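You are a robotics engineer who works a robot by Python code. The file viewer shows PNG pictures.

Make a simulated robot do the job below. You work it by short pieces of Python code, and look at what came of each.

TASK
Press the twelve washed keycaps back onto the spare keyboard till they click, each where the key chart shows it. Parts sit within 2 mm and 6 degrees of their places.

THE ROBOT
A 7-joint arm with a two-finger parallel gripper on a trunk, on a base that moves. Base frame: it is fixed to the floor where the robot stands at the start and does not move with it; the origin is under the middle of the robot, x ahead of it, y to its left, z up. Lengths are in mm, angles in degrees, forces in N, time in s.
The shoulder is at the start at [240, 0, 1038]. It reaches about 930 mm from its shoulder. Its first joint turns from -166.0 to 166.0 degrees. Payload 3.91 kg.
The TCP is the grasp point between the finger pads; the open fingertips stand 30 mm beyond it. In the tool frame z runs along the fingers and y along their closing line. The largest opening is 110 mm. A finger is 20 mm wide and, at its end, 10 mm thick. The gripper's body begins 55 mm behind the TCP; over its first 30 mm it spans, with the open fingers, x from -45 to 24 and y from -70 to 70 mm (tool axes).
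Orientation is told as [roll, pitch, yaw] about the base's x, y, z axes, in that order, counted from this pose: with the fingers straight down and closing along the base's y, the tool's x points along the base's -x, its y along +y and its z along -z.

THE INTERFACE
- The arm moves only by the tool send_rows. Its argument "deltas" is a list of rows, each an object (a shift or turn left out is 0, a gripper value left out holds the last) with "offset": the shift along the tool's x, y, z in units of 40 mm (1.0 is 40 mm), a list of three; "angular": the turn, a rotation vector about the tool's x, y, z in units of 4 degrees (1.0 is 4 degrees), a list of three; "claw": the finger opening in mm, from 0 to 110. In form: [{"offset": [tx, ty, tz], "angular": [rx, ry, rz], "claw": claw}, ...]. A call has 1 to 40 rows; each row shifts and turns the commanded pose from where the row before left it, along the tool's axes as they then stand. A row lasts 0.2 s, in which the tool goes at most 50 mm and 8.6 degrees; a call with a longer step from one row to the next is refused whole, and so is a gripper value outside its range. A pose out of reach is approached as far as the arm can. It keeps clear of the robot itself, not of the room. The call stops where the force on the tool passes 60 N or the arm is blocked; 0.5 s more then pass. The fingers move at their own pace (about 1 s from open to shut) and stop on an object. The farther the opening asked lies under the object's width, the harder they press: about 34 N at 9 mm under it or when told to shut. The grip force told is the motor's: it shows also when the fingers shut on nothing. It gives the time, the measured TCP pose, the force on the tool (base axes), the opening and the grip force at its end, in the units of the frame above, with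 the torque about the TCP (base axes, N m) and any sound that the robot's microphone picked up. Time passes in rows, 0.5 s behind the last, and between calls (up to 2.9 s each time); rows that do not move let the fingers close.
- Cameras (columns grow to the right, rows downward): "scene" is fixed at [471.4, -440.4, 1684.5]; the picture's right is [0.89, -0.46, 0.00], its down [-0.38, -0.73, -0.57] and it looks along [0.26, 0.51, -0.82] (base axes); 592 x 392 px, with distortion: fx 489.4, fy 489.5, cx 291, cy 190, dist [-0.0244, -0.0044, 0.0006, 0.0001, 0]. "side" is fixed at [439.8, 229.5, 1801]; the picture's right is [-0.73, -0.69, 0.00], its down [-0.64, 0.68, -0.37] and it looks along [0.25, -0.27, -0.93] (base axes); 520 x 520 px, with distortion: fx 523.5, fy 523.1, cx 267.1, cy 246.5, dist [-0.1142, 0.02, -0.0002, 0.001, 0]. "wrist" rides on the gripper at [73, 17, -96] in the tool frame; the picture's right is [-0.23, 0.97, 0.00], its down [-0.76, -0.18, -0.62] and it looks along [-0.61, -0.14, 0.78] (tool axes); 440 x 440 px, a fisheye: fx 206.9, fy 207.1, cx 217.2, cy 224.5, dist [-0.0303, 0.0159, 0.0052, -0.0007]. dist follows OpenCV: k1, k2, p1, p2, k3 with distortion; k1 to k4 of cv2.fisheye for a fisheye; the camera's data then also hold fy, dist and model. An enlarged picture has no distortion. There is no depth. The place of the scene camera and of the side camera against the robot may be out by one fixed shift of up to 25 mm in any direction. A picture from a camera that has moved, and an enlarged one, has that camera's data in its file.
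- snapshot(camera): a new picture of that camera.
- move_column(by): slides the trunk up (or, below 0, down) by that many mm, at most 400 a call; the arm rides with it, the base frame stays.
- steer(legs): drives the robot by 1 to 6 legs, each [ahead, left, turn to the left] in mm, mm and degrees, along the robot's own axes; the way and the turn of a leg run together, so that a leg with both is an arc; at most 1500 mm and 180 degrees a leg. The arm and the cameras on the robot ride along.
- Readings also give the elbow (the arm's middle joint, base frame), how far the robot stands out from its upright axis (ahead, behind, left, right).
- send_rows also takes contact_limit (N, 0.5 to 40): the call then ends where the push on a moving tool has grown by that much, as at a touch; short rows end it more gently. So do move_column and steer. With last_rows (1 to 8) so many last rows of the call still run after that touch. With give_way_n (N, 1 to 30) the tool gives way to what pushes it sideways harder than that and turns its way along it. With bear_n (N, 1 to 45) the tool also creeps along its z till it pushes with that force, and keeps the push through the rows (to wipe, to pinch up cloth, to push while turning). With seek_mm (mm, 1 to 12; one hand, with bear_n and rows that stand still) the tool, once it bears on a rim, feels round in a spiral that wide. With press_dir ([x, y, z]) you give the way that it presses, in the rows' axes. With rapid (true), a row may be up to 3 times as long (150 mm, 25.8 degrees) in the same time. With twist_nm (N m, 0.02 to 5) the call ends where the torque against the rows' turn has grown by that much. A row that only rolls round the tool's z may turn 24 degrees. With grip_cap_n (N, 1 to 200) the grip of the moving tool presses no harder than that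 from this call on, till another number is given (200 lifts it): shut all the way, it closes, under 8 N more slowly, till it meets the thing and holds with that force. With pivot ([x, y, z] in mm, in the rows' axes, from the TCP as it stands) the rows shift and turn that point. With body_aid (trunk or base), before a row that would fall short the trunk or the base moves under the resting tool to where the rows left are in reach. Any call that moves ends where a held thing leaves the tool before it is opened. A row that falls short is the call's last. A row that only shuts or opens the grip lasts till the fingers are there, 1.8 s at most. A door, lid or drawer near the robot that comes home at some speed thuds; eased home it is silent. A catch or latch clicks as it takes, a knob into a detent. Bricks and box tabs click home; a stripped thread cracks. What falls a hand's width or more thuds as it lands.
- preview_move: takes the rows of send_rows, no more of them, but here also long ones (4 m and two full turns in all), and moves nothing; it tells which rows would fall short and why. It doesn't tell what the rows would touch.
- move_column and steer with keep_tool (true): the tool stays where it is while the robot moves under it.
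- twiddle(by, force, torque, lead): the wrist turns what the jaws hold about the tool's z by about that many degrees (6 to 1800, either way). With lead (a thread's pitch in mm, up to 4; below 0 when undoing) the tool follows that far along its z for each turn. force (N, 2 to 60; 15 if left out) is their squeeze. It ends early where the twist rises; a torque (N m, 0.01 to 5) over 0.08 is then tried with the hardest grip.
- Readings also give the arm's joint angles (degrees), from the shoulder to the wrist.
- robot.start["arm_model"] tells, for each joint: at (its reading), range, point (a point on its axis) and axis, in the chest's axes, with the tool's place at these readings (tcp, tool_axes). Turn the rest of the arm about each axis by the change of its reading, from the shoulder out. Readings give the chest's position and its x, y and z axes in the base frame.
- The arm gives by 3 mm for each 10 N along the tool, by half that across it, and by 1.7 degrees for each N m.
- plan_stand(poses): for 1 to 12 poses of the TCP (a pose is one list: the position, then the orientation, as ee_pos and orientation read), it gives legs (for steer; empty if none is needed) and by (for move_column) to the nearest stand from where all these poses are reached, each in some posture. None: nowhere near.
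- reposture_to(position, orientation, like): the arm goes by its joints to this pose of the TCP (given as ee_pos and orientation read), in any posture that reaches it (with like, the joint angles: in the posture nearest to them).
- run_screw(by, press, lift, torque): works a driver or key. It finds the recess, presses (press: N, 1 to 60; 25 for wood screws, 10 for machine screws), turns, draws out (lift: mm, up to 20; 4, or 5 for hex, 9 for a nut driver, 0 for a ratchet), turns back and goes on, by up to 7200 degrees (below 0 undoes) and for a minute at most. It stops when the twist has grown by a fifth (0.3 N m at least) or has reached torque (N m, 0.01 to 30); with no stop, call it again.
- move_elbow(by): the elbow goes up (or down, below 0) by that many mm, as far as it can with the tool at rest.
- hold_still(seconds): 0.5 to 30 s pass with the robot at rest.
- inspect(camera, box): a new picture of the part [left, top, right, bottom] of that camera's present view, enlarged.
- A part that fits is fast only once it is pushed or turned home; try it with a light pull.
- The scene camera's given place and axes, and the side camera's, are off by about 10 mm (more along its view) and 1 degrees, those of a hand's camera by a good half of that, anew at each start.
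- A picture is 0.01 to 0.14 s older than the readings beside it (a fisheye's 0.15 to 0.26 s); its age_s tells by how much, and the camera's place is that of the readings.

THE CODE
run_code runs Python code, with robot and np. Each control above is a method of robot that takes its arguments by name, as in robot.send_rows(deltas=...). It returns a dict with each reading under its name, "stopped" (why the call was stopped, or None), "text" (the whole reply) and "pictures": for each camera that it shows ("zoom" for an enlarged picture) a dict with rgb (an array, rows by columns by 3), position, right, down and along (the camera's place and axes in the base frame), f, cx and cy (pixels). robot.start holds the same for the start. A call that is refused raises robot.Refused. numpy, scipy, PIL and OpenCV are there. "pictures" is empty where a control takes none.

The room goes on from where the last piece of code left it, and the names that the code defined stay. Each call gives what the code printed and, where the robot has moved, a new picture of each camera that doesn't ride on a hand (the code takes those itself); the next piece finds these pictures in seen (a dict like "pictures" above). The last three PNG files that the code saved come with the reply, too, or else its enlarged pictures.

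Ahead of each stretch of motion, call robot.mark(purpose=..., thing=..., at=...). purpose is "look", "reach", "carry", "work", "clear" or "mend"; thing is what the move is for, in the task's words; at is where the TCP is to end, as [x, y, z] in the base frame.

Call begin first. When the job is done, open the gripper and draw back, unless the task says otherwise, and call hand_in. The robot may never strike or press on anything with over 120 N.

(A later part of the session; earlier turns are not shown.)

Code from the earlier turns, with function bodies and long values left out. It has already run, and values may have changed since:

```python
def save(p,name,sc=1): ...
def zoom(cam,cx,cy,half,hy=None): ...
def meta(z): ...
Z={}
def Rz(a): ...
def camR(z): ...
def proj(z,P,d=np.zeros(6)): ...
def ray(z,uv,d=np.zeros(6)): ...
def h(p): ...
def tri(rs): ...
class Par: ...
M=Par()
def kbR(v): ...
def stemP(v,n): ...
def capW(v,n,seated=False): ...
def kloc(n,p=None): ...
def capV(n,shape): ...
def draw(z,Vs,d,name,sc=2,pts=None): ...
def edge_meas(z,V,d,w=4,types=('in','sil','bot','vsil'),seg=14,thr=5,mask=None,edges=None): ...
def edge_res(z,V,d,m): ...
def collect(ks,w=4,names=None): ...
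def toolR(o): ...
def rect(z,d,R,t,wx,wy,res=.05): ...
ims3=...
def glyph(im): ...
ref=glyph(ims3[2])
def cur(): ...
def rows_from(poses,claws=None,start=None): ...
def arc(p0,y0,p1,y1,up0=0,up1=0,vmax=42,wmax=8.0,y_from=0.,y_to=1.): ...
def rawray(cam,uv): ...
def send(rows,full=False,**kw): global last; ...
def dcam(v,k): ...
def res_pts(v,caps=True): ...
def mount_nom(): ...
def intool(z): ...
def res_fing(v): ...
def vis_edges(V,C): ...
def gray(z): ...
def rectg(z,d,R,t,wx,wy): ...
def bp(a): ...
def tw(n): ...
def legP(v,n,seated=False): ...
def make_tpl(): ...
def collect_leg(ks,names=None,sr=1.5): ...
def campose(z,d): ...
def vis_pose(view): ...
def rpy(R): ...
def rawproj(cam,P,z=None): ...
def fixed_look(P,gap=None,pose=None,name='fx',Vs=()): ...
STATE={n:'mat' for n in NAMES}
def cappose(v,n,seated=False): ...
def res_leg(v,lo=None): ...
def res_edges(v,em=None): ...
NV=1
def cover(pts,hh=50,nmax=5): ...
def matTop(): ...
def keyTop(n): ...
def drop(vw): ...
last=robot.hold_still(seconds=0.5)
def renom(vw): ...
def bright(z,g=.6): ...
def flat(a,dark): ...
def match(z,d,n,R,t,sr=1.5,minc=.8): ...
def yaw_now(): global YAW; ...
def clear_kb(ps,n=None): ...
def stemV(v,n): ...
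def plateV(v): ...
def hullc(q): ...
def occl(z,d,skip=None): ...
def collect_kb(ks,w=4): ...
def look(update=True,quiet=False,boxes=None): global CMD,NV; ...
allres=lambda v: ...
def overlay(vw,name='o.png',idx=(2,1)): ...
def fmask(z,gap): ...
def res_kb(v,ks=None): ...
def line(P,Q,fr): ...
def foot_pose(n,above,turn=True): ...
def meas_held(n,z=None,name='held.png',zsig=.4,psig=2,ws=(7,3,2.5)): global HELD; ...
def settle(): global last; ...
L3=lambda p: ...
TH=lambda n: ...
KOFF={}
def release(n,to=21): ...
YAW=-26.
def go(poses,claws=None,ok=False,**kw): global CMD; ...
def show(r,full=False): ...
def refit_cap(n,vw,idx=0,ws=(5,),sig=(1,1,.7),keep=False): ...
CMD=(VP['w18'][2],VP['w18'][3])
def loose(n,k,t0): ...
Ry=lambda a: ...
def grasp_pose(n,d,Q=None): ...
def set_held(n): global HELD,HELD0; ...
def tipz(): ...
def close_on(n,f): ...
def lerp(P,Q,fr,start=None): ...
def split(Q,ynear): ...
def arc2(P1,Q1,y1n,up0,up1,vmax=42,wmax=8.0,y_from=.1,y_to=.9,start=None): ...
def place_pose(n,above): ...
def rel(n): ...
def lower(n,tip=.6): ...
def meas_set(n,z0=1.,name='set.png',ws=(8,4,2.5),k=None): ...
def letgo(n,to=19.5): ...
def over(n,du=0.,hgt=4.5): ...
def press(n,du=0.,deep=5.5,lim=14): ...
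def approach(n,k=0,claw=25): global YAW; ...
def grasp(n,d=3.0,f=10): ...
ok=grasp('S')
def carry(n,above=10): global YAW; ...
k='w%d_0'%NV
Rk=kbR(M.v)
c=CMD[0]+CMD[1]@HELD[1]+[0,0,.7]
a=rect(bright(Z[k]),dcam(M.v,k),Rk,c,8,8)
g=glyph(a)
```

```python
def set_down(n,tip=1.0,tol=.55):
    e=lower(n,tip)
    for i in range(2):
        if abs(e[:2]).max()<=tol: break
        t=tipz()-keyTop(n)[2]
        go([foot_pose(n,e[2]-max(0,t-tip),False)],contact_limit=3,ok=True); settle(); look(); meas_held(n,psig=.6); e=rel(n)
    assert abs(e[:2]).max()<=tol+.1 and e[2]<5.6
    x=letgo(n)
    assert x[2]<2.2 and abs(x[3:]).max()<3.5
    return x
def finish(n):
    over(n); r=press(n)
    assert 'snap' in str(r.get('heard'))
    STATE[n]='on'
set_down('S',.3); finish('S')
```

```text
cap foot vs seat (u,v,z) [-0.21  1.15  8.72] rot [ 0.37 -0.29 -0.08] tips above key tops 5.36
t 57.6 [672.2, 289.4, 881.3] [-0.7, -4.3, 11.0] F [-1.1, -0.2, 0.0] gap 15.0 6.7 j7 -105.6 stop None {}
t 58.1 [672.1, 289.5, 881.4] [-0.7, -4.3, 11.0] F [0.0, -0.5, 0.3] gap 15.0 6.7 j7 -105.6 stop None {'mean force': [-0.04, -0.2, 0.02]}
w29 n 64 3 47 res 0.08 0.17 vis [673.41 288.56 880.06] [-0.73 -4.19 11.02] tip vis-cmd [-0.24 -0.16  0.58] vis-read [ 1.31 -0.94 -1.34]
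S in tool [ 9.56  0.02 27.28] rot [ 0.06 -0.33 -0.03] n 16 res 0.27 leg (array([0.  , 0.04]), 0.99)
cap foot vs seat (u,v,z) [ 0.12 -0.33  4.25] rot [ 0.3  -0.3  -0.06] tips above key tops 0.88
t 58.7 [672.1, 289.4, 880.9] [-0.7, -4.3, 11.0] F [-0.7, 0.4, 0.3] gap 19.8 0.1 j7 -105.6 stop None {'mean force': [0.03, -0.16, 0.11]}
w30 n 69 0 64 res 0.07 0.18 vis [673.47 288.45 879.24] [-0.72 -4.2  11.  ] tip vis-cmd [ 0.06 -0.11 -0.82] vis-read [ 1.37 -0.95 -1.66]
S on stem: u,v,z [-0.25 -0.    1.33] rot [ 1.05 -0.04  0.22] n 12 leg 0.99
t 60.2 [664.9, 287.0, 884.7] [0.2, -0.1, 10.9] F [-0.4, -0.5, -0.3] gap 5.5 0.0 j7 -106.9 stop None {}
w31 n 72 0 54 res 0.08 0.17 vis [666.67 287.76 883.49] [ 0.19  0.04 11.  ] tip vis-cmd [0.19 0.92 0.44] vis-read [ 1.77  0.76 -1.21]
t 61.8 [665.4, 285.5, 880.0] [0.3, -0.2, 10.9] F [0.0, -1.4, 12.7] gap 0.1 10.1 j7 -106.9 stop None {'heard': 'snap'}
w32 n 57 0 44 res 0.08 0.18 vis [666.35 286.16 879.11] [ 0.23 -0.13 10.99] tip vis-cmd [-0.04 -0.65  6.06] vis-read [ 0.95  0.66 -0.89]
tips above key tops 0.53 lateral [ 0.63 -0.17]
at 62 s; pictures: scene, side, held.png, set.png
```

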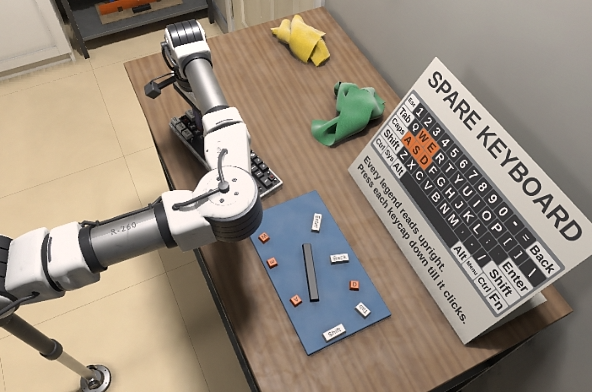

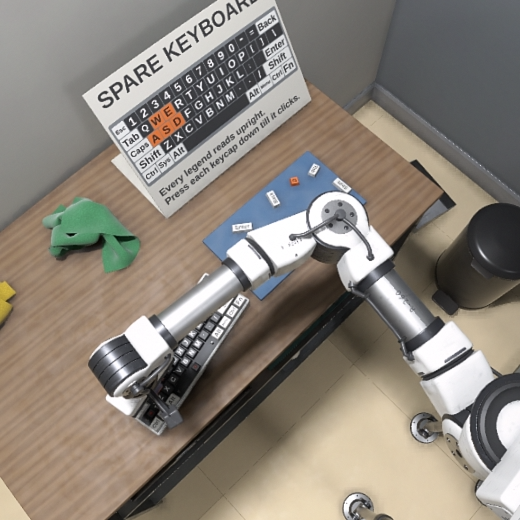

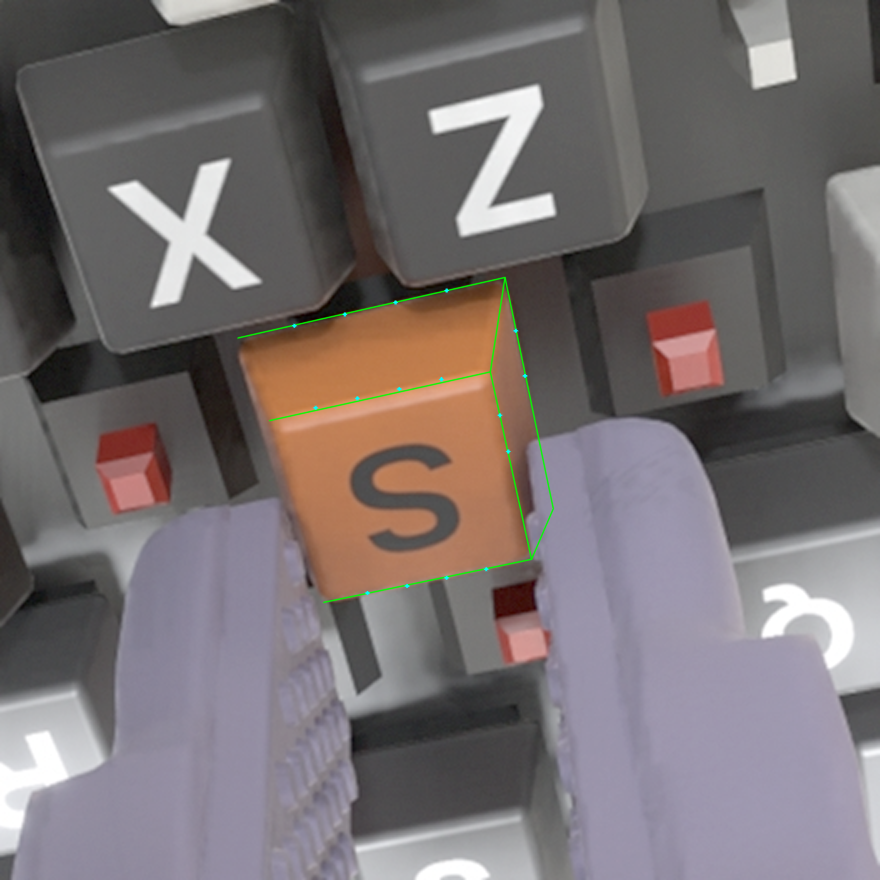

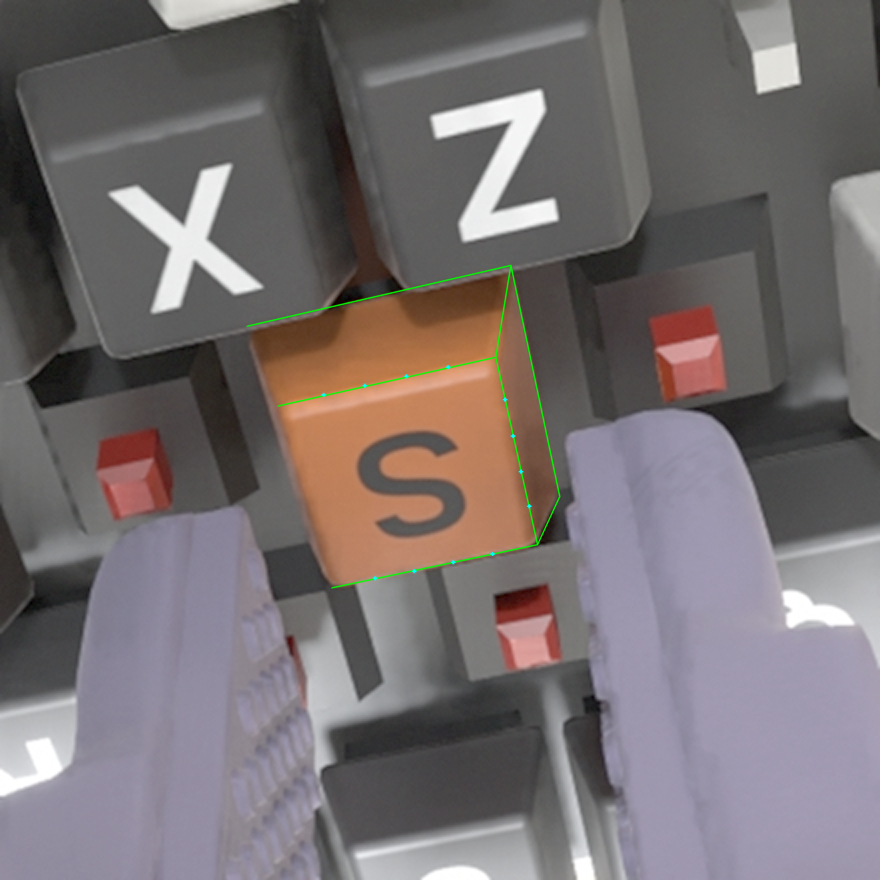

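```python
M.v['E'][2]+=360
approach('E',-90); assert grasp('E',2.7); e=carry('E')
```

```text
14 every row is in reach min clear 36.67183834870836
t 65.0 [660.5, -78.9, 869.8] [-0.3, -3.8, -1.7] F [0.3, -0.1, 0.8] gap 25.2 0.0 j7 -128.7 stop None {}
t 65.5 [660.6, -78.8, 870.1] [-0.3, -3.8, -1.7] F [0.0, 0.0, -0.1] gap 25.2 0.1 j7 -128.7 stop None {'mean force': [0.41, -0.16, 0.42]}
w33 n 4 10 0 res 0.21 0 vis [661.09 -79.47 868.47] [-0.21 -3.69 -1.65] tip vis-cmd [-1.81 -0.48  1.18] vis-read [ 0.49 -0.67 -1.63]
E seen vs model [-0.01  0.13 -0.04] 17
t 67.4 [663.4, -78.2, 864.8] [-0.2, -3.9, -1.6] F [0.1, -0.3, -0.3] gap 14.4 6.2 j7 -128.8 stop None {'mean force': [0.03, 0.18, 0.21]}
t 67.9 [663.4, -78.2, 864.8] [-0.2, -3.9, -1.6] F [-0.1, -0.1, 0.3] gap 14.4 9.1 j7 -128.8 stop None {'mean force': [-0.36, -0.56, 0.48]}
w34 n 3 6 0 res 0.14 0 vis [663.22 -79.02 863.2 ] [-0.31 -3.84 -1.67] tip vis-cmd [ 0.42 -0.07  0.18] vis-read [-0.18 -0.82 -1.6 ]
depth 2.56
E in tool [ 9.69 -0.05 28.08] rot [-0.09  0.11  0.07] n 11 res 0.41 leg (array([-0.06, -0.05]), 0.99)
26 every row is in reach clear [105.84 103.97  93.07] [30.01 22.23  6.93  0.75]
t 73.5 [680.7, 274.4, 887.9] [-0.6, -3.6, -168.9] F [-0.5, 0.2, -0.3] gap 14.4 9.0 j7 66.4 stop None {}
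t 74.0 [680.7, 274.4, 888.0] [-0.6, -3.6, -168.8] F [-0.6, 1.0, -0.1] gap 14.4 9.7 j7 66.3 stop None {'mean force': [0.35, 0.03, -0.33]}
w35 n 62 0 57 res 0.08 0.15 vis [680.51 275.18 886.86] [  -0.55   -3.37 -168.86] tip vis-cmd [0.51 0.49 0.25] vis-read [-0.19  0.78 -1.14]
E in tool [ 9.78 -0.05 27.98] rot [-0.11 -0.43  0.04] n 15 res 0.26 leg (array([-0.03, -0.09]), 0.99)
cap foot vs seat (u,v,z) [-0.44  0.68 10.42] rot [-0.03  0.16  0.26] tips above key tops 7.76
at 74 s; pictures: scene, side, pre.png, held.png
```

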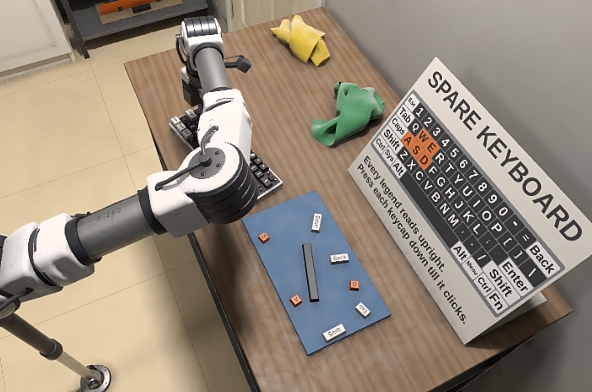

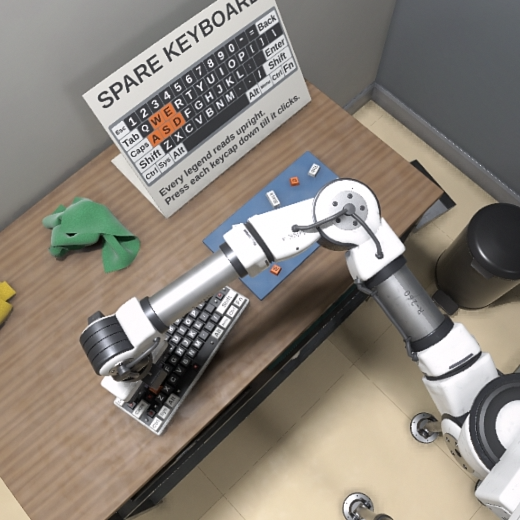

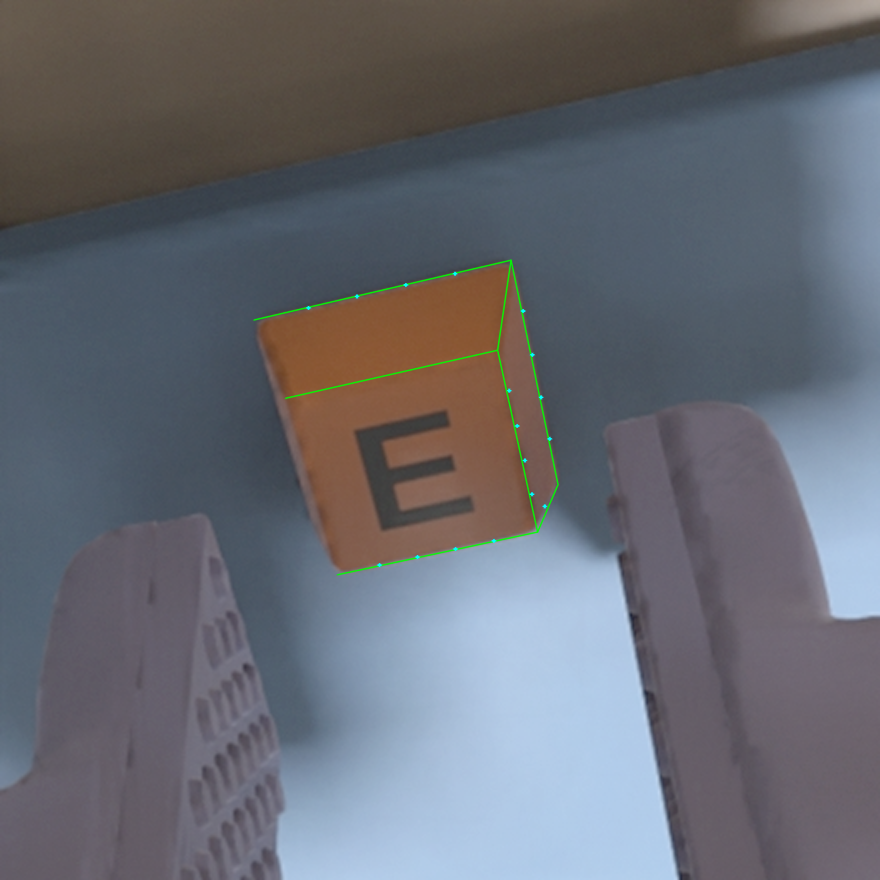

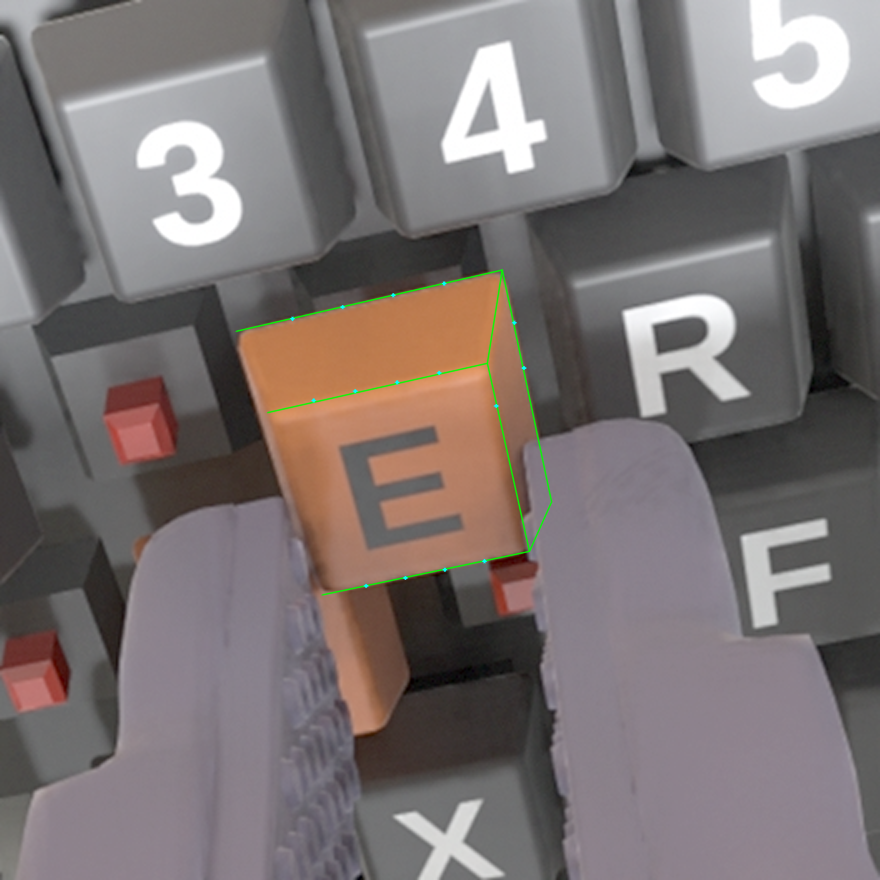

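```python
set_down('E',1.3); finish('E')
```

```text
cap foot vs seat (u,v,z) [-0.44  0.68 10.42] rot [-0.03  0.16  0.26] tips above key tops 7.76
t 75.0 [679.6, 274.6, 880.6] [-0.3, -3.8, -169.1] F [0.8, -0.9, -0.2] gap 14.4 9.6 j7 66.7 stop None {}
t 75.5 [679.6, 274.7, 880.8] [-0.3, -3.8, -169.1] F [0.5, -0.4, 0.0] gap 14.4 9.6 j7 66.7 stop None {'mean force': [0.04, 0.09, -0.31]}
w36 n 62 0 58 res 0.11 0.15 vis [680.69 274.98 880.22] [  -0.32   -3.52 -169.19] tip vis-cmd [ 0.69  0.22 -0.18] vis-read [ 1.09  0.28 -0.58]
E in tool [ 9.8  -0.05 27.94] rot [-0.09 -0.12  0.04] n 15 res 0.31 leg (array([-0.03, -0.08]), 0.99)
cap foot vs seat (u,v,z) [-0.02  0.77  3.79] rot [ 0.12 -0.05 -0.06] tips above key tops 1.1
t 76.2 [678.5, 274.9, 881.9] [-0.3, -3.7, -169.1] F [1.0, 0.3, -0.7] gap 14.4 9.9 j7 66.8 stop None {}
t 76.7 [678.7, 275.0, 881.6] [-0.3, -3.8, -169.1] F [0.5, 0.1, -0.8] gap 14.4 9.3 j7 66.8 stop None {'mean force': [0.17, 0.14, 0.03]}
w37 n 62 0 64 res 0.1 0.16 vis [679.85 274.76 880.11] [  -0.31   -3.52 -169.19] tip vis-cmd [-0.07 -0.06 -0.11] vis-read [ 1.15 -0.24 -1.49]
E in tool [ 9.76 -0.05 27.99] rot [-0.09 -0.22  0.04] n 15 res 0.21 leg (array([-0.03, -0.07]), 0.99)
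cap foot vs seat (u,v,z) [ 0.04 -0.15  3.63] rot [ 0.03 -0.05 -0.06] tips above key tops 0.98
t 77.5 [678.6, 274.9, 881.6] [-0.3, -3.8, -169.1] F [0.1, -0.3, 0.1] gap 19.5 0.0 j7 66.8 stop None {'mean force': [0.26, -0.11, -0.04]}
w38 n 60 0 72 res 0.11 0.15 vis [679.85 274.76 880.05] [  -0.32   -3.53 -169.19] tip vis-cmd [-0.   -0.   -0.06] vis-read [ 1.25 -0.14 -1.55]
E on stem: u,v,z [0.03 0.01 1.45] rot [-0.43  0.17 -0.3 ] n 11 leg 0.99
t 79.0 [686.4, 276.5, 883.9] [0.0, -0.1, -169.2] F [0.5, -0.6, -0.7] gap 4.8 0.0 j7 67.7 stop None {}
w39 n 70 0 73 res 0.08 0.09 vis [687.88 276.78 883.55] [   0.14    0.33 -169.17] tip vis-cmd [0.23 0.22 0.46] vis-read [ 1.48  0.28 -0.35]
t 80.6 [686.4, 276.1, 879.7] [0.0, 0.2, -169.2] F [-0.1, -2.8, 14.4] gap 0.0 13.4 j7 68.0 stop None {'heard': 'snap'}
w40 n 51 0 68 res 0.09 0.12 vis [687.92 275.92 879.12] [   0.11    0.44 -169.2 ] tip vis-cmd [ 0.32 -0.61  6.03] vis-read [ 1.52 -0.18 -0.58]
tips above key tops 0.46 lateral [0.66 0.19]
at 81 s; pictures: scene, side, held.png, set.png
```

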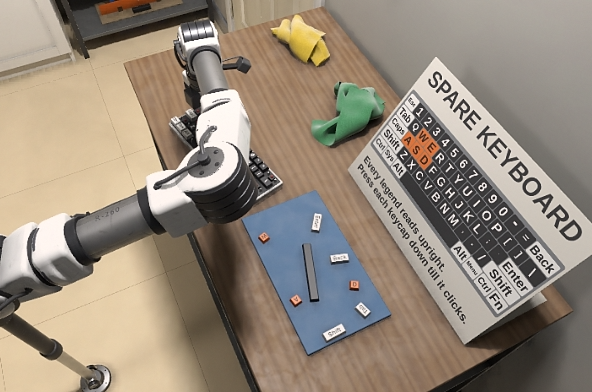

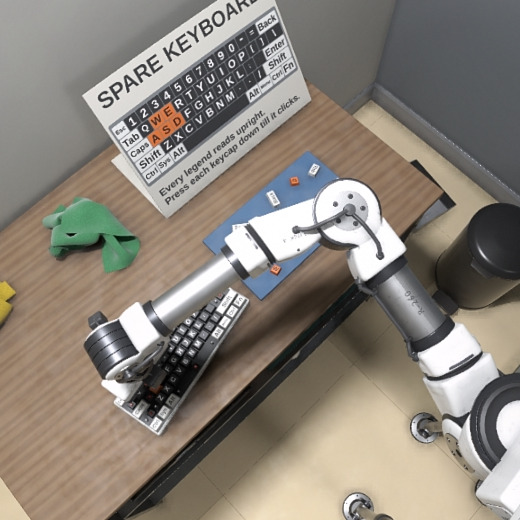

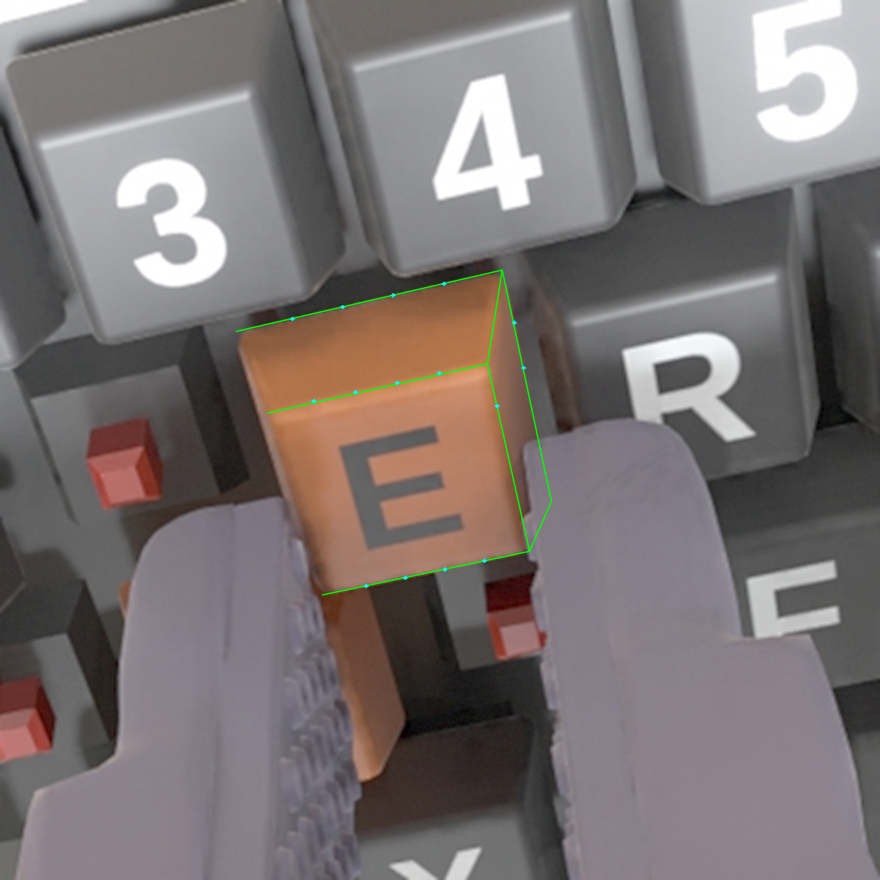

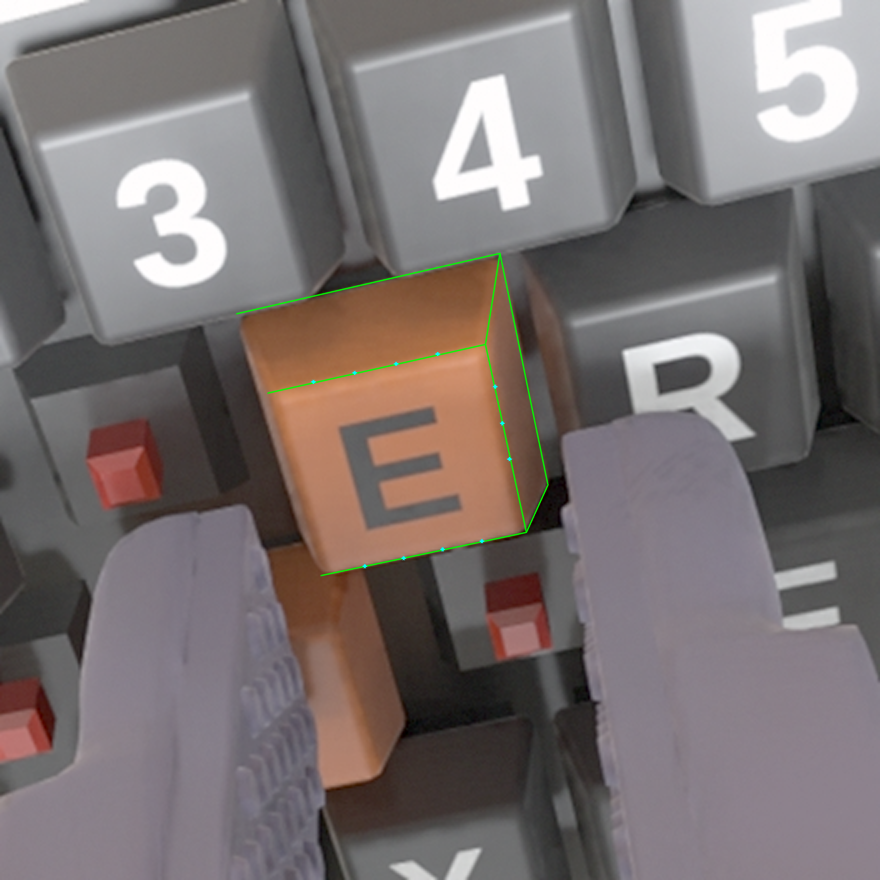

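```python
approach('W',0); assert grasp('W',2.7); e=carry('W'); assert abs(e[:2]).max()<2.5
set_down('W',1.4); finish('W')
```

```text
13 every row is in reach min clear 36.60275309161161
t 83.7 [657.1, -23.9, 868.3] [-0.1, -4.6, -166.8] F [0.0, 0.9, 0.2] gap 25.0 0.1 j7 41.1 stop None {}
t 84.2 [657.0, -23.9, 868.5] [-0.1, -4.6, -166.8] F [-0.6, 0.5, 0.2] gap 25.0 0.0 j7 41.1 stop None {'mean force': [-0.03, 0.37, 0.19]}
w41 n 31 6 35 res 0.09 0.12 vis [657.45 -25.04 866.92] [   0.06   -4.39 -166.75] tip vis-cmd [-1.27  0.19 -0.34] vis-read [ 0.45 -1.14 -1.58]
W seen vs model [-0.08 -0.05  0.12] 21
t 86.2 [659.0, -24.4, 864.9] [0.0, -4.6, -166.8] F [-0.9, 0.7, 0.4] gap 14.6 9.3 j7 41.0 stop None {'mean force': [-0.19, -0.11, -0.05]}
t 86.7 [659.1, -24.4, 864.9] [0.0, -4.5, -166.7] F [0.1, 0.3, -0.3] gap 14.5 10.0 j7 41.0 stop None {'mean force': [0.22, -0.04, -0.16]}
w42 n 34 3 39 res 0.08 0.12 vis [658.89 -25.54 863.44] [   0.1    -4.41 -166.75] tip vis-cmd [ 0.16 -0.29  0.32] vis-read [-0.21 -1.14 -1.46]
depth 2.4
W in tool [ 9.06  0.02 28.34] rot [-0.    0.37 -0.03] n 15 res 0.27 leg (array([-0.05,  0.02]), 0.98)
16 every row is in reach clear [51.51 50.97 46.26] [32.93 22.36  6.89  0.73]
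t 90.3 [686.5, 289.1, 889.3] [-0.2, -4.0, -78.8] F [-0.9, 0.4, 0.0] gap 14.5 9.1 j7 -20.2 stop None {}
t 90.8 [686.7, 289.2, 889.3] [-0.2, -4.0, -78.8] F [-0.4, 0.0, -1.3] gap 14.5 9.6 j7 -20.2 stop None {'mean force': [0.0, 0.12, 0.27]}
w43 n 16 0 39 res 0.14 0.1 vis [686.95 288.93 888.  ] [ -0.05  -3.89 -78.86] tip vis-cmd [1.31 0.72 1.09] vis-read [ 0.25 -0.27 -1.3 ]
W in tool [ 9.33  0.08 28.34] rot [-0.   -0.27  0.01] n 15 res 0.42 leg (array([ 0.18, -0.04]), 0.97)
cap foot vs seat (u,v,z) [-0.71  1.47 11.16] rot [-0.22  0.27 -0.03] tips above key tops 8.83
cap foot vs seat (u,v,z) [-0.71  1.47 11.16] rot [-0.22  0.27 -0.03] tips above key tops 8.83
t 92.0 [685.4, 287.6, 881.4] [-0.2, -4.0, -78.9] F [0.0, -0.3, -0.2] gap 14.5 9.9 j7 -19.8 stop None {}
t 92.5 [685.5, 287.5, 881.4] [-0.2, -4.0, -78.7] F [-0.4, 0.0, 0.8] gap 14.5 9.4 j7 -19.8 stop None {'mean force': [-0.24, 0.08, 0.52]}
w44 n 15 0 40 res 0.15 0.11 vis [685.48 288.15 880.54] [ -0.02  -3.95 -78.85] tip vis-cmd [-0.14  0.17 -0.02] vis-read [-0.02  0.65 -0.86]
W in tool [ 9.32  0.05 28.17] rot [-0.03 -0.32 -0.06] n 15 res 0.44 leg (array([0.08, 0.01]), 0.97)
cap foot vs seat (u,v,z) [-0.19 -0.13  3.87] rot [-0.18  0.17  0.06] tips above key tops 1.36
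t 93.0 [685.5, 287.5, 881.4] [-0.2, -4.0, -78.7] F [0.0, 0.8, -0.5] gap 19.5 0.1 j7 -19.8 stop None {'mean force': [-0.18, -0.06, -0.18]}
w45 n 18 0 35 res 0.14 0.12 vis [685.49 288.11 880.46] [ -0.07  -3.9  -78.87] tip vis-cmd [-0.02 -0.02 -0.08] vis-read [-0.01  0.61 -0.94]
W on stem: u,v,z [-0.11 -0.27  0.88] rot [-0.12 -1.46 -0.09] n 12 leg 0.98
t 94.5 [682.8, 295.6, 883.2] [0.1, -0.1, -79.3] F [0.3, 0.3, 0.1] gap 4.7 0.0 j7 -19.3 stop None {}
w46 n 16 0 35 res 0.1 0.1 vis [684.38 295.1  883.28] [  0.4   -0.12 -79.38] tip vis-cmd [ 0.37 -0.15  0.2 ] vis-read [ 1.58 -0.5   0.08]
t 96.1 [682.8, 294.1, 879.7] [0.4, -0.1, -79.3] F [-0.6, -2.2, 13.0] gap 0.0 14.3 j7 -19.2 stop None {'heard': 'snap'}
w47 n 20 0 33 res 0.09 0.1 vis [684.11 294.99 879.16] [  0.53  -0.01 -79.4 ] tip vis-cmd [ 0.14 -0.19  6.08] vis-read [ 1.31  0.89 -0.54]
tips above key tops 0.58 lateral [0.22 0.1 ]
at 96 s; pictures: scene, side, pre.png, held.png, set.png
```

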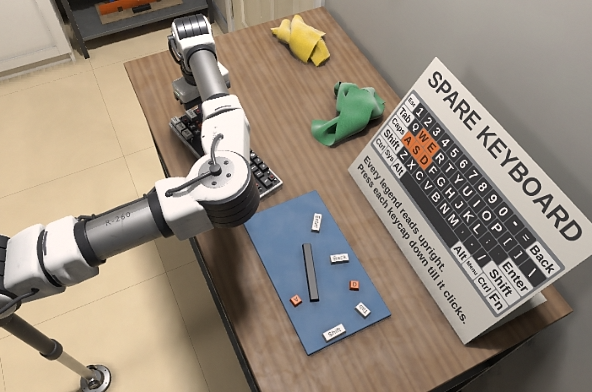

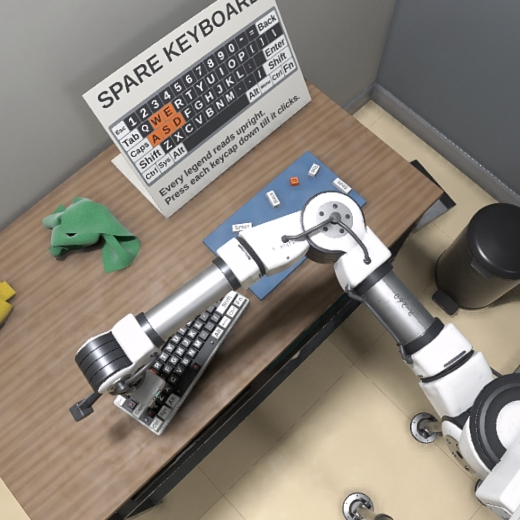

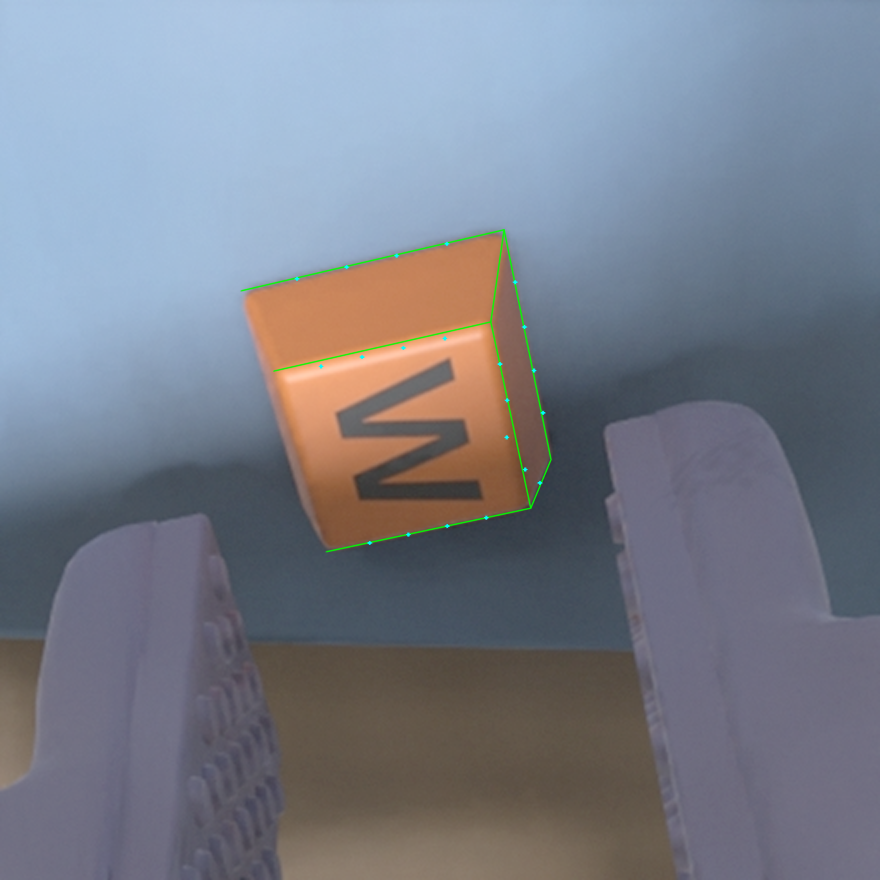

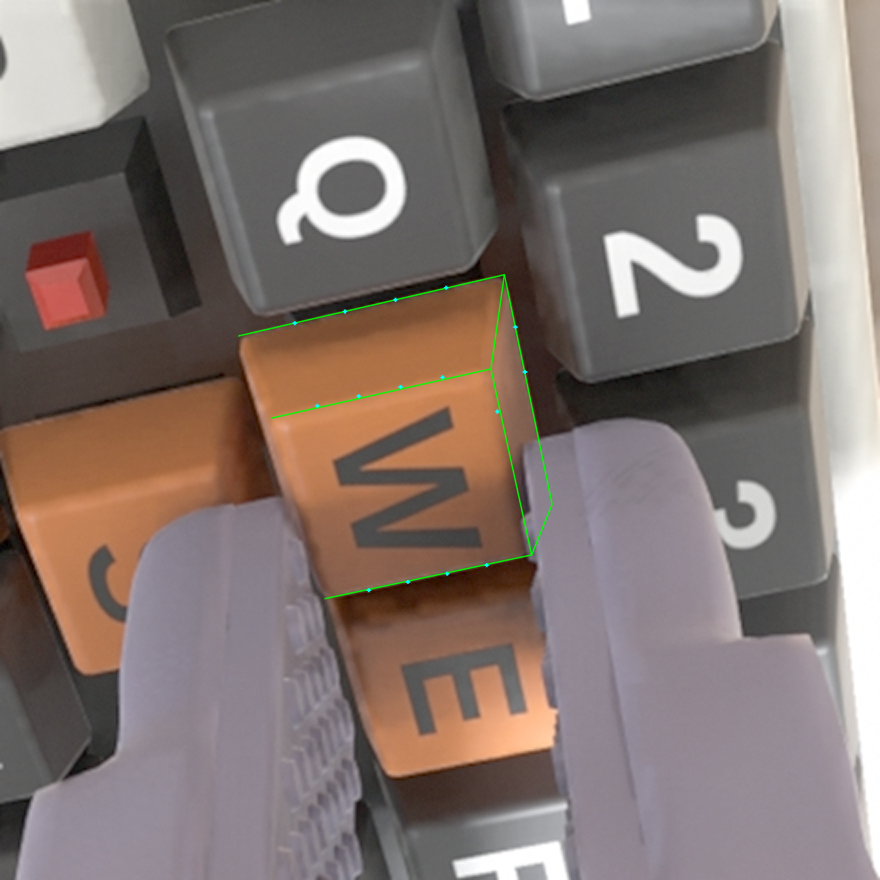

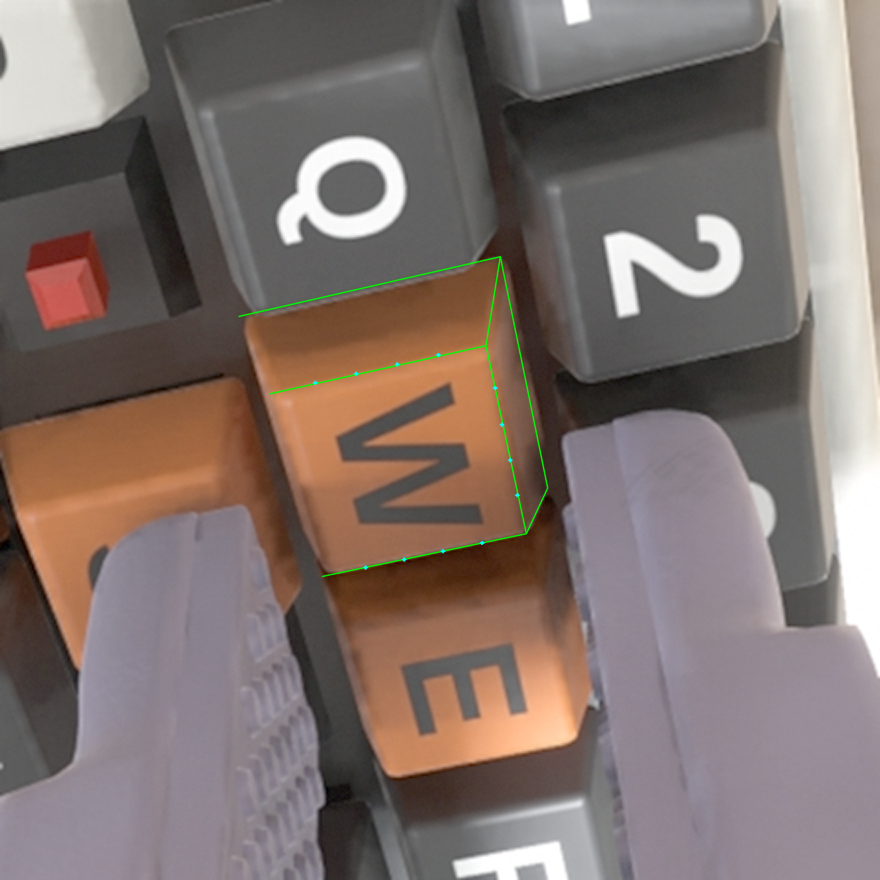

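```python
approach('A',0); assert grasp('A',2.9); e=carry('A'); assert abs(e[:2]).max()<2.5
set_down('A',1.4); finish('A')
```

```text
17 every row is in reach min clear 34.73089828334049
t 99.9 [653.0, -165.8, 871.7] [0.3, -4.7, -171.6] F [-1.2, -0.2, 0.0] gap 25.0 0.1 j7 25.7 stop None {}
t 100.4 [653.1, -165.4, 871.7] [0.3, -4.7, -171.6] F [0.7, -0.1, -1.0] gap 25.0 0.1 j7 25.7 stop None {'mean force': [0.04, -0.4, -0.16]}
w48 n 3 6 0 res 0.25 0 vis [ 652.74 -167.88  870.25] [   0.47   -4.57 -171.66] tip vis-cmd [ 0.42 -0.91  3.  ] vis-read [-0.36 -2.48 -1.45]
A seen vs model [-0.09 -0.   -0.  ] 21
t 102.6 [652.1, -167.4, 863.7] [0.2, -4.6, -171.6] F [0.6, -0.7, 0.3] gap 14.3 9.1 j7 26.0 stop None {'mean force': [-0.02, 0.04, 0.2]}
t 103.1 [652.1, -167.4, 863.7] [0.2, -4.6, -171.6] F [0.2, 0.1, -0.9] gap 14.3 9.7 j7 26.0 stop None {'mean force': [0.28, 0.32, -0.12]}
w49 n 1 2 0 res 0.11 0 vis [ 652.15 -167.04  863.93] [   0.28   -4.49 -171.62] tip vis-cmd [-0.12  0.09  0.98] vis-read [0.05 0.36 0.23]
depth 1.92
A in tool [ 9.25  0.04 28.68] rot [-0.01  0.28  0.  ] n 15 res 0.54 leg (array([-0.11,  0.02]), 0.98)
Traceback (most recent call last):
  File "code49", line 2, in <module>
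    approach('A',0); assert grasp('A',2.9); e=carry('A'); assert abs(e[:2]).max()<2.5
                            ~~~~~^^^^^^^^^
AssertionError
at 103 s; pictures: scene, side, pre.png, held.png
```

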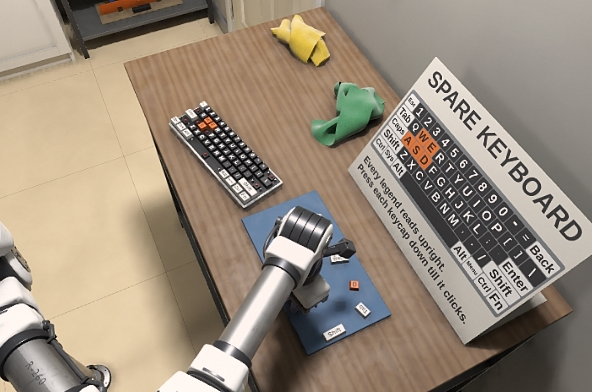

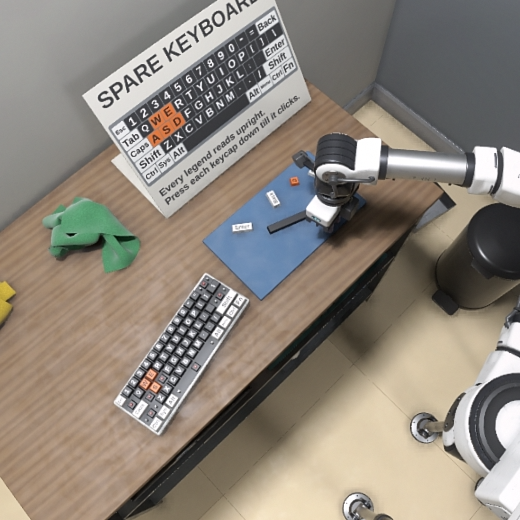

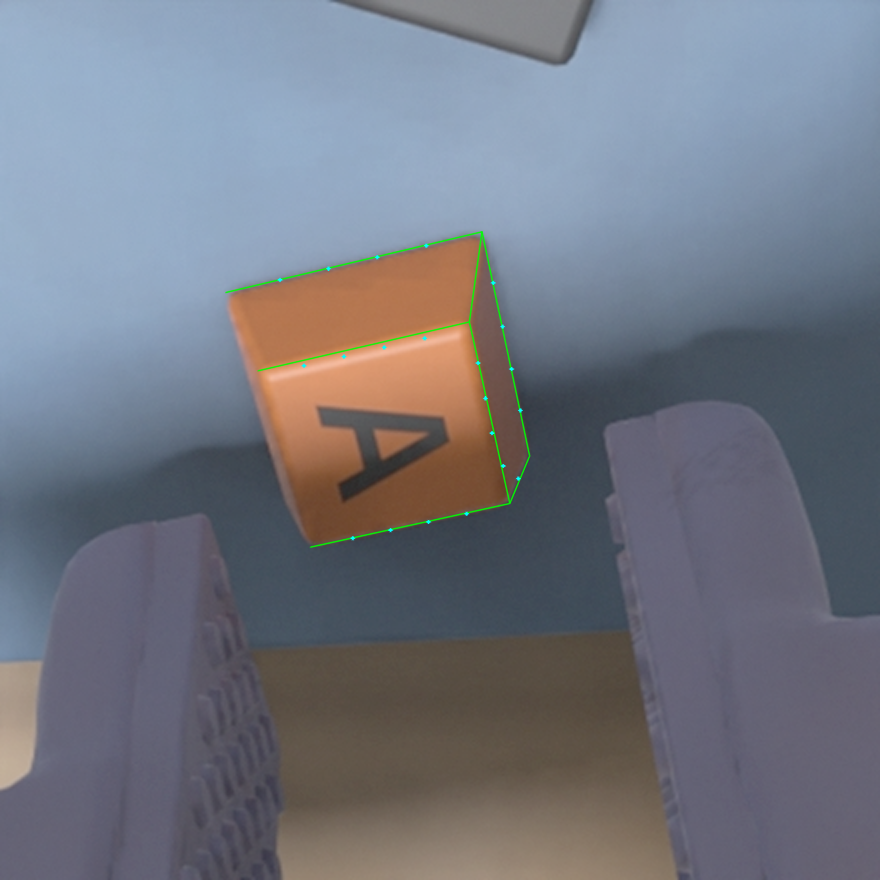

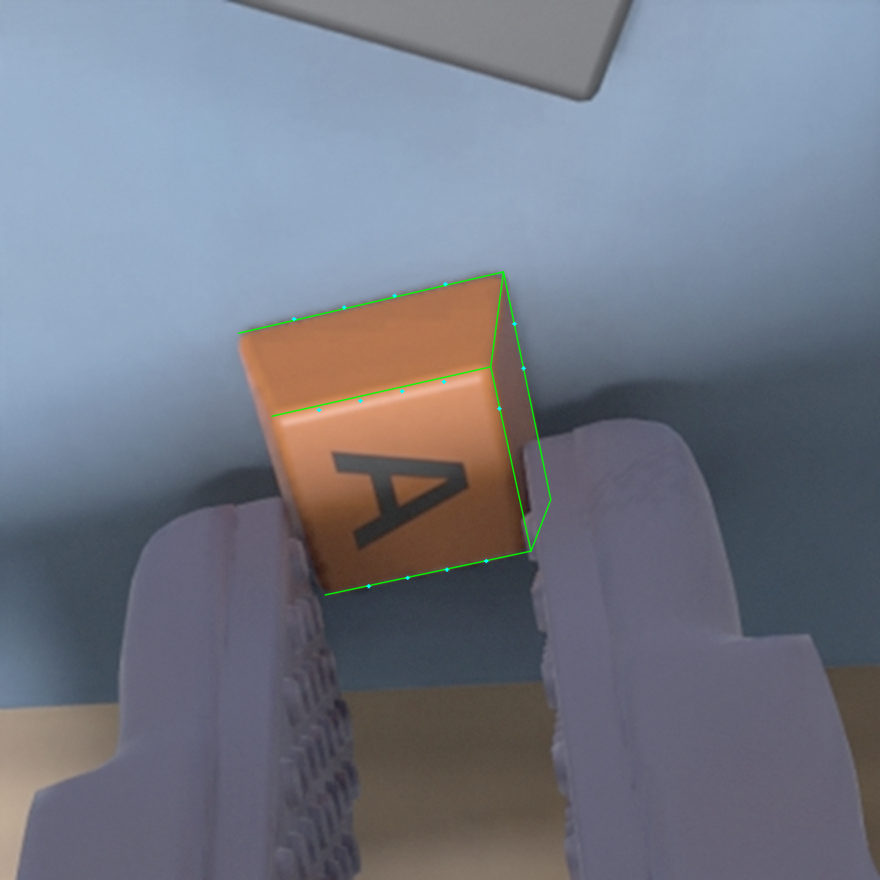

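```python
e=carry('A'); assert abs(e[:2]).max()<2.5
set_down('A',1.4); finish('A')
```

```text
17 every row is in reach clear [193.21 190.36 167.48] [31.9  21.39  6.79  0.74]
t 106.9 [664.9, 299.4, 888.9] [0.2, -4.4, -79.0] F [-0.2, 0.1, 0.7] gap 14.3 9.4 j7 -16.2 stop None {}
t 107.4 [664.9, 299.1, 889.1] [0.2, -4.4, -79.1] F [0.4, 0.4, 0.4] gap 14.3 9.4 j7 -16.2 stop None {'mean force': [0.4, 0.08, -0.09]}
w50 n 19 0 34 res 0.1 0.17 vis [665.93 299.67 886.78] [  0.26  -4.39 -79.09] tip vis-cmd [ 1.91  0.95 -0.44] vis-read [ 1.03  0.57 -2.32]
A in tool [ 9.44  0.07 28.75] rot [-0.02 -0.23  0.07] n 15 res 0.41 leg (array([ 0.08, -0.02]), 0.98)
cap foot vs seat (u,v,z) [-0.73  2.12  9.49] rot [-0.08 -0.1  -0.26] tips above key tops 7.58
cap foot vs seat (u,v,z) [-0.73  2.12  9.49] rot [-0.08 -0.1  -0.26] tips above key tops 7.58
t 108.6 [662.1, 299.1, 880.3] [0.2, -4.4, -79.1] F [0.3, -0.1, 0.5] gap 14.3 9.8 j7 -15.7 stop None {}
t 109.1 [662.2, 299.0, 880.3] [0.2, -4.4, -79.1] F [-0.2, -1.0, 0.7] gap 14.3 9.5 j7 -15.7 stop None {'mean force': [-0.36, 0.05, -0.23]}
w51 n 12 0 19 res 0.13 0.17 vis [662.89 298.06 879.71] [  0.25  -4.38 -79.1 ] tip vis-cmd [-1.1  -0.49 -0.89] vis-read [ 0.69 -0.94 -0.59]
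A in tool [ 9.48  0.06 28.58] rot [-0.05 -0.42 -0.04] n 15 res 0.97 leg (array([0.01, 0.01]), 0.98)
cap foot vs seat (u,v,z) [ 0.25 -1.2   2.59] rot [-0.06 -0.28 -0.16] tips above key tops 0.51
t 109.6 [662.5, 299.8, 881.4] [0.2, -4.4, -79.1] F [0.5, 0.2, -0.2] gap 14.3 8.9 j7 -15.7 stop None {}
t 110.1 [662.4, 299.6, 881.3] [0.2, -4.4, -79.1] F [-0.4, 0.5, -0.3] gap 14.3 9.8 j7 -15.7 stop None {'mean force': [0.1, 0.38, 0.17]}
w52 n 14 0 22 res 0.12 0.15 vis [663.39 298.97 879.74] [  0.19  -4.38 -79.09] tip vis-cmd [-0.66  0.44  0.03] vis-read [ 0.99 -0.63 -1.56]
A in tool [ 9.34  0.04 28.72] rot [-0.06 -0.59 -0.01] n 15 res 0.67 leg (array([-0.05,  0.01]), 0.98)
cap foot vs seat (u,v,z) [-0.38 -0.59  2.5 ] rot [-0.1  -0.45 -0.19] tips above key tops 0.54
t 110.7 [663.1, 297.9, 881.5] [0.2, -4.4, -79.1] F [0.7, 0.9, -0.6] gap 14.3 9.8 j7 -15.9 stop None {}
t 111.2 [663.1, 297.9, 881.5] [0.2, -4.4, -79.1] F [-0.7, 0.7, 0.1] gap 14.3 9.0 j7 -15.9 stop None {'mean force': [0.22, 0.12, 0.19]}
w53 n 14 0 22 res 0.12 0.17 vis [664.61 298.34 879.73] [  0.24  -4.37 -79.11] tip vis-cmd [ 0.61 -0.35 -0.01] vis-read [ 1.51  0.44 -1.77]
A in tool [ 9.48  0.05 28.59] rot [-0.04 -0.42 -0.04] n 15 res 0.99 leg (array([0.01, 0.01]), 0.98)
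cap foot vs seat (u,v,z) [0.29 0.54 2.61] rot [-0.08 -0.28 -0.16] tips above key tops 0.54
t 111.8 [663.0, 297.9, 881.6] [0.2, -4.4, -79.1] F [-0.3, 0.1, 0.9] gap 19.6 0.1 j7 -15.9 stop None {'mean force': [-0.1, 0.01, 0.16]}
w54 n 13 0 25 res 0.1 0.17 vis [664.49 298.42 879.82] [  0.28  -4.45 -79.07] tip vis-cmd [-0.1   0.04  0.09] vis-read [ 1.49  0.52 -1.78]
A on stem: u,v,z [-0.05 -0.18  0.75] rot [-0.38 -1.73 -0.64] n 12 leg 0.99
t 113.2 [662.5, 304.9, 884.6] [0.2, -0.1, -79.0] F [-0.5, 0.6, 0.3] gap 5.2 0.1 j7 -16.1 stop None {}
w55 n 13 0 23 res 0.07 0.08 vis [662.77 305.95 883.27] [  0.23   0.05 -79.07] tip vis-cmd [0.07 0.35 0.22] vis-read [ 0.27  1.05 -1.33]
t 114.8 [660.7, 305.8, 880.6] [0.3, 0.1, -79.1] F [-1.5, -1.0, 13.2] gap 0.0 13.3 j7 -16.1 stop None {'heard': 'snap'}
w56 n 15 0 26 res 0.05 0.06 vis [662.16 305.23 879.04] [  0.36   0.14 -79.05] tip vis-cmd [-0.5  -0.31  6.  ] vis-read [ 1.46 -0.57 -1.56]
tips above key tops 0.47 lateral [ 0.21 -0.56]
at 115 s; pictures: scene, side, held.png, set.png
```

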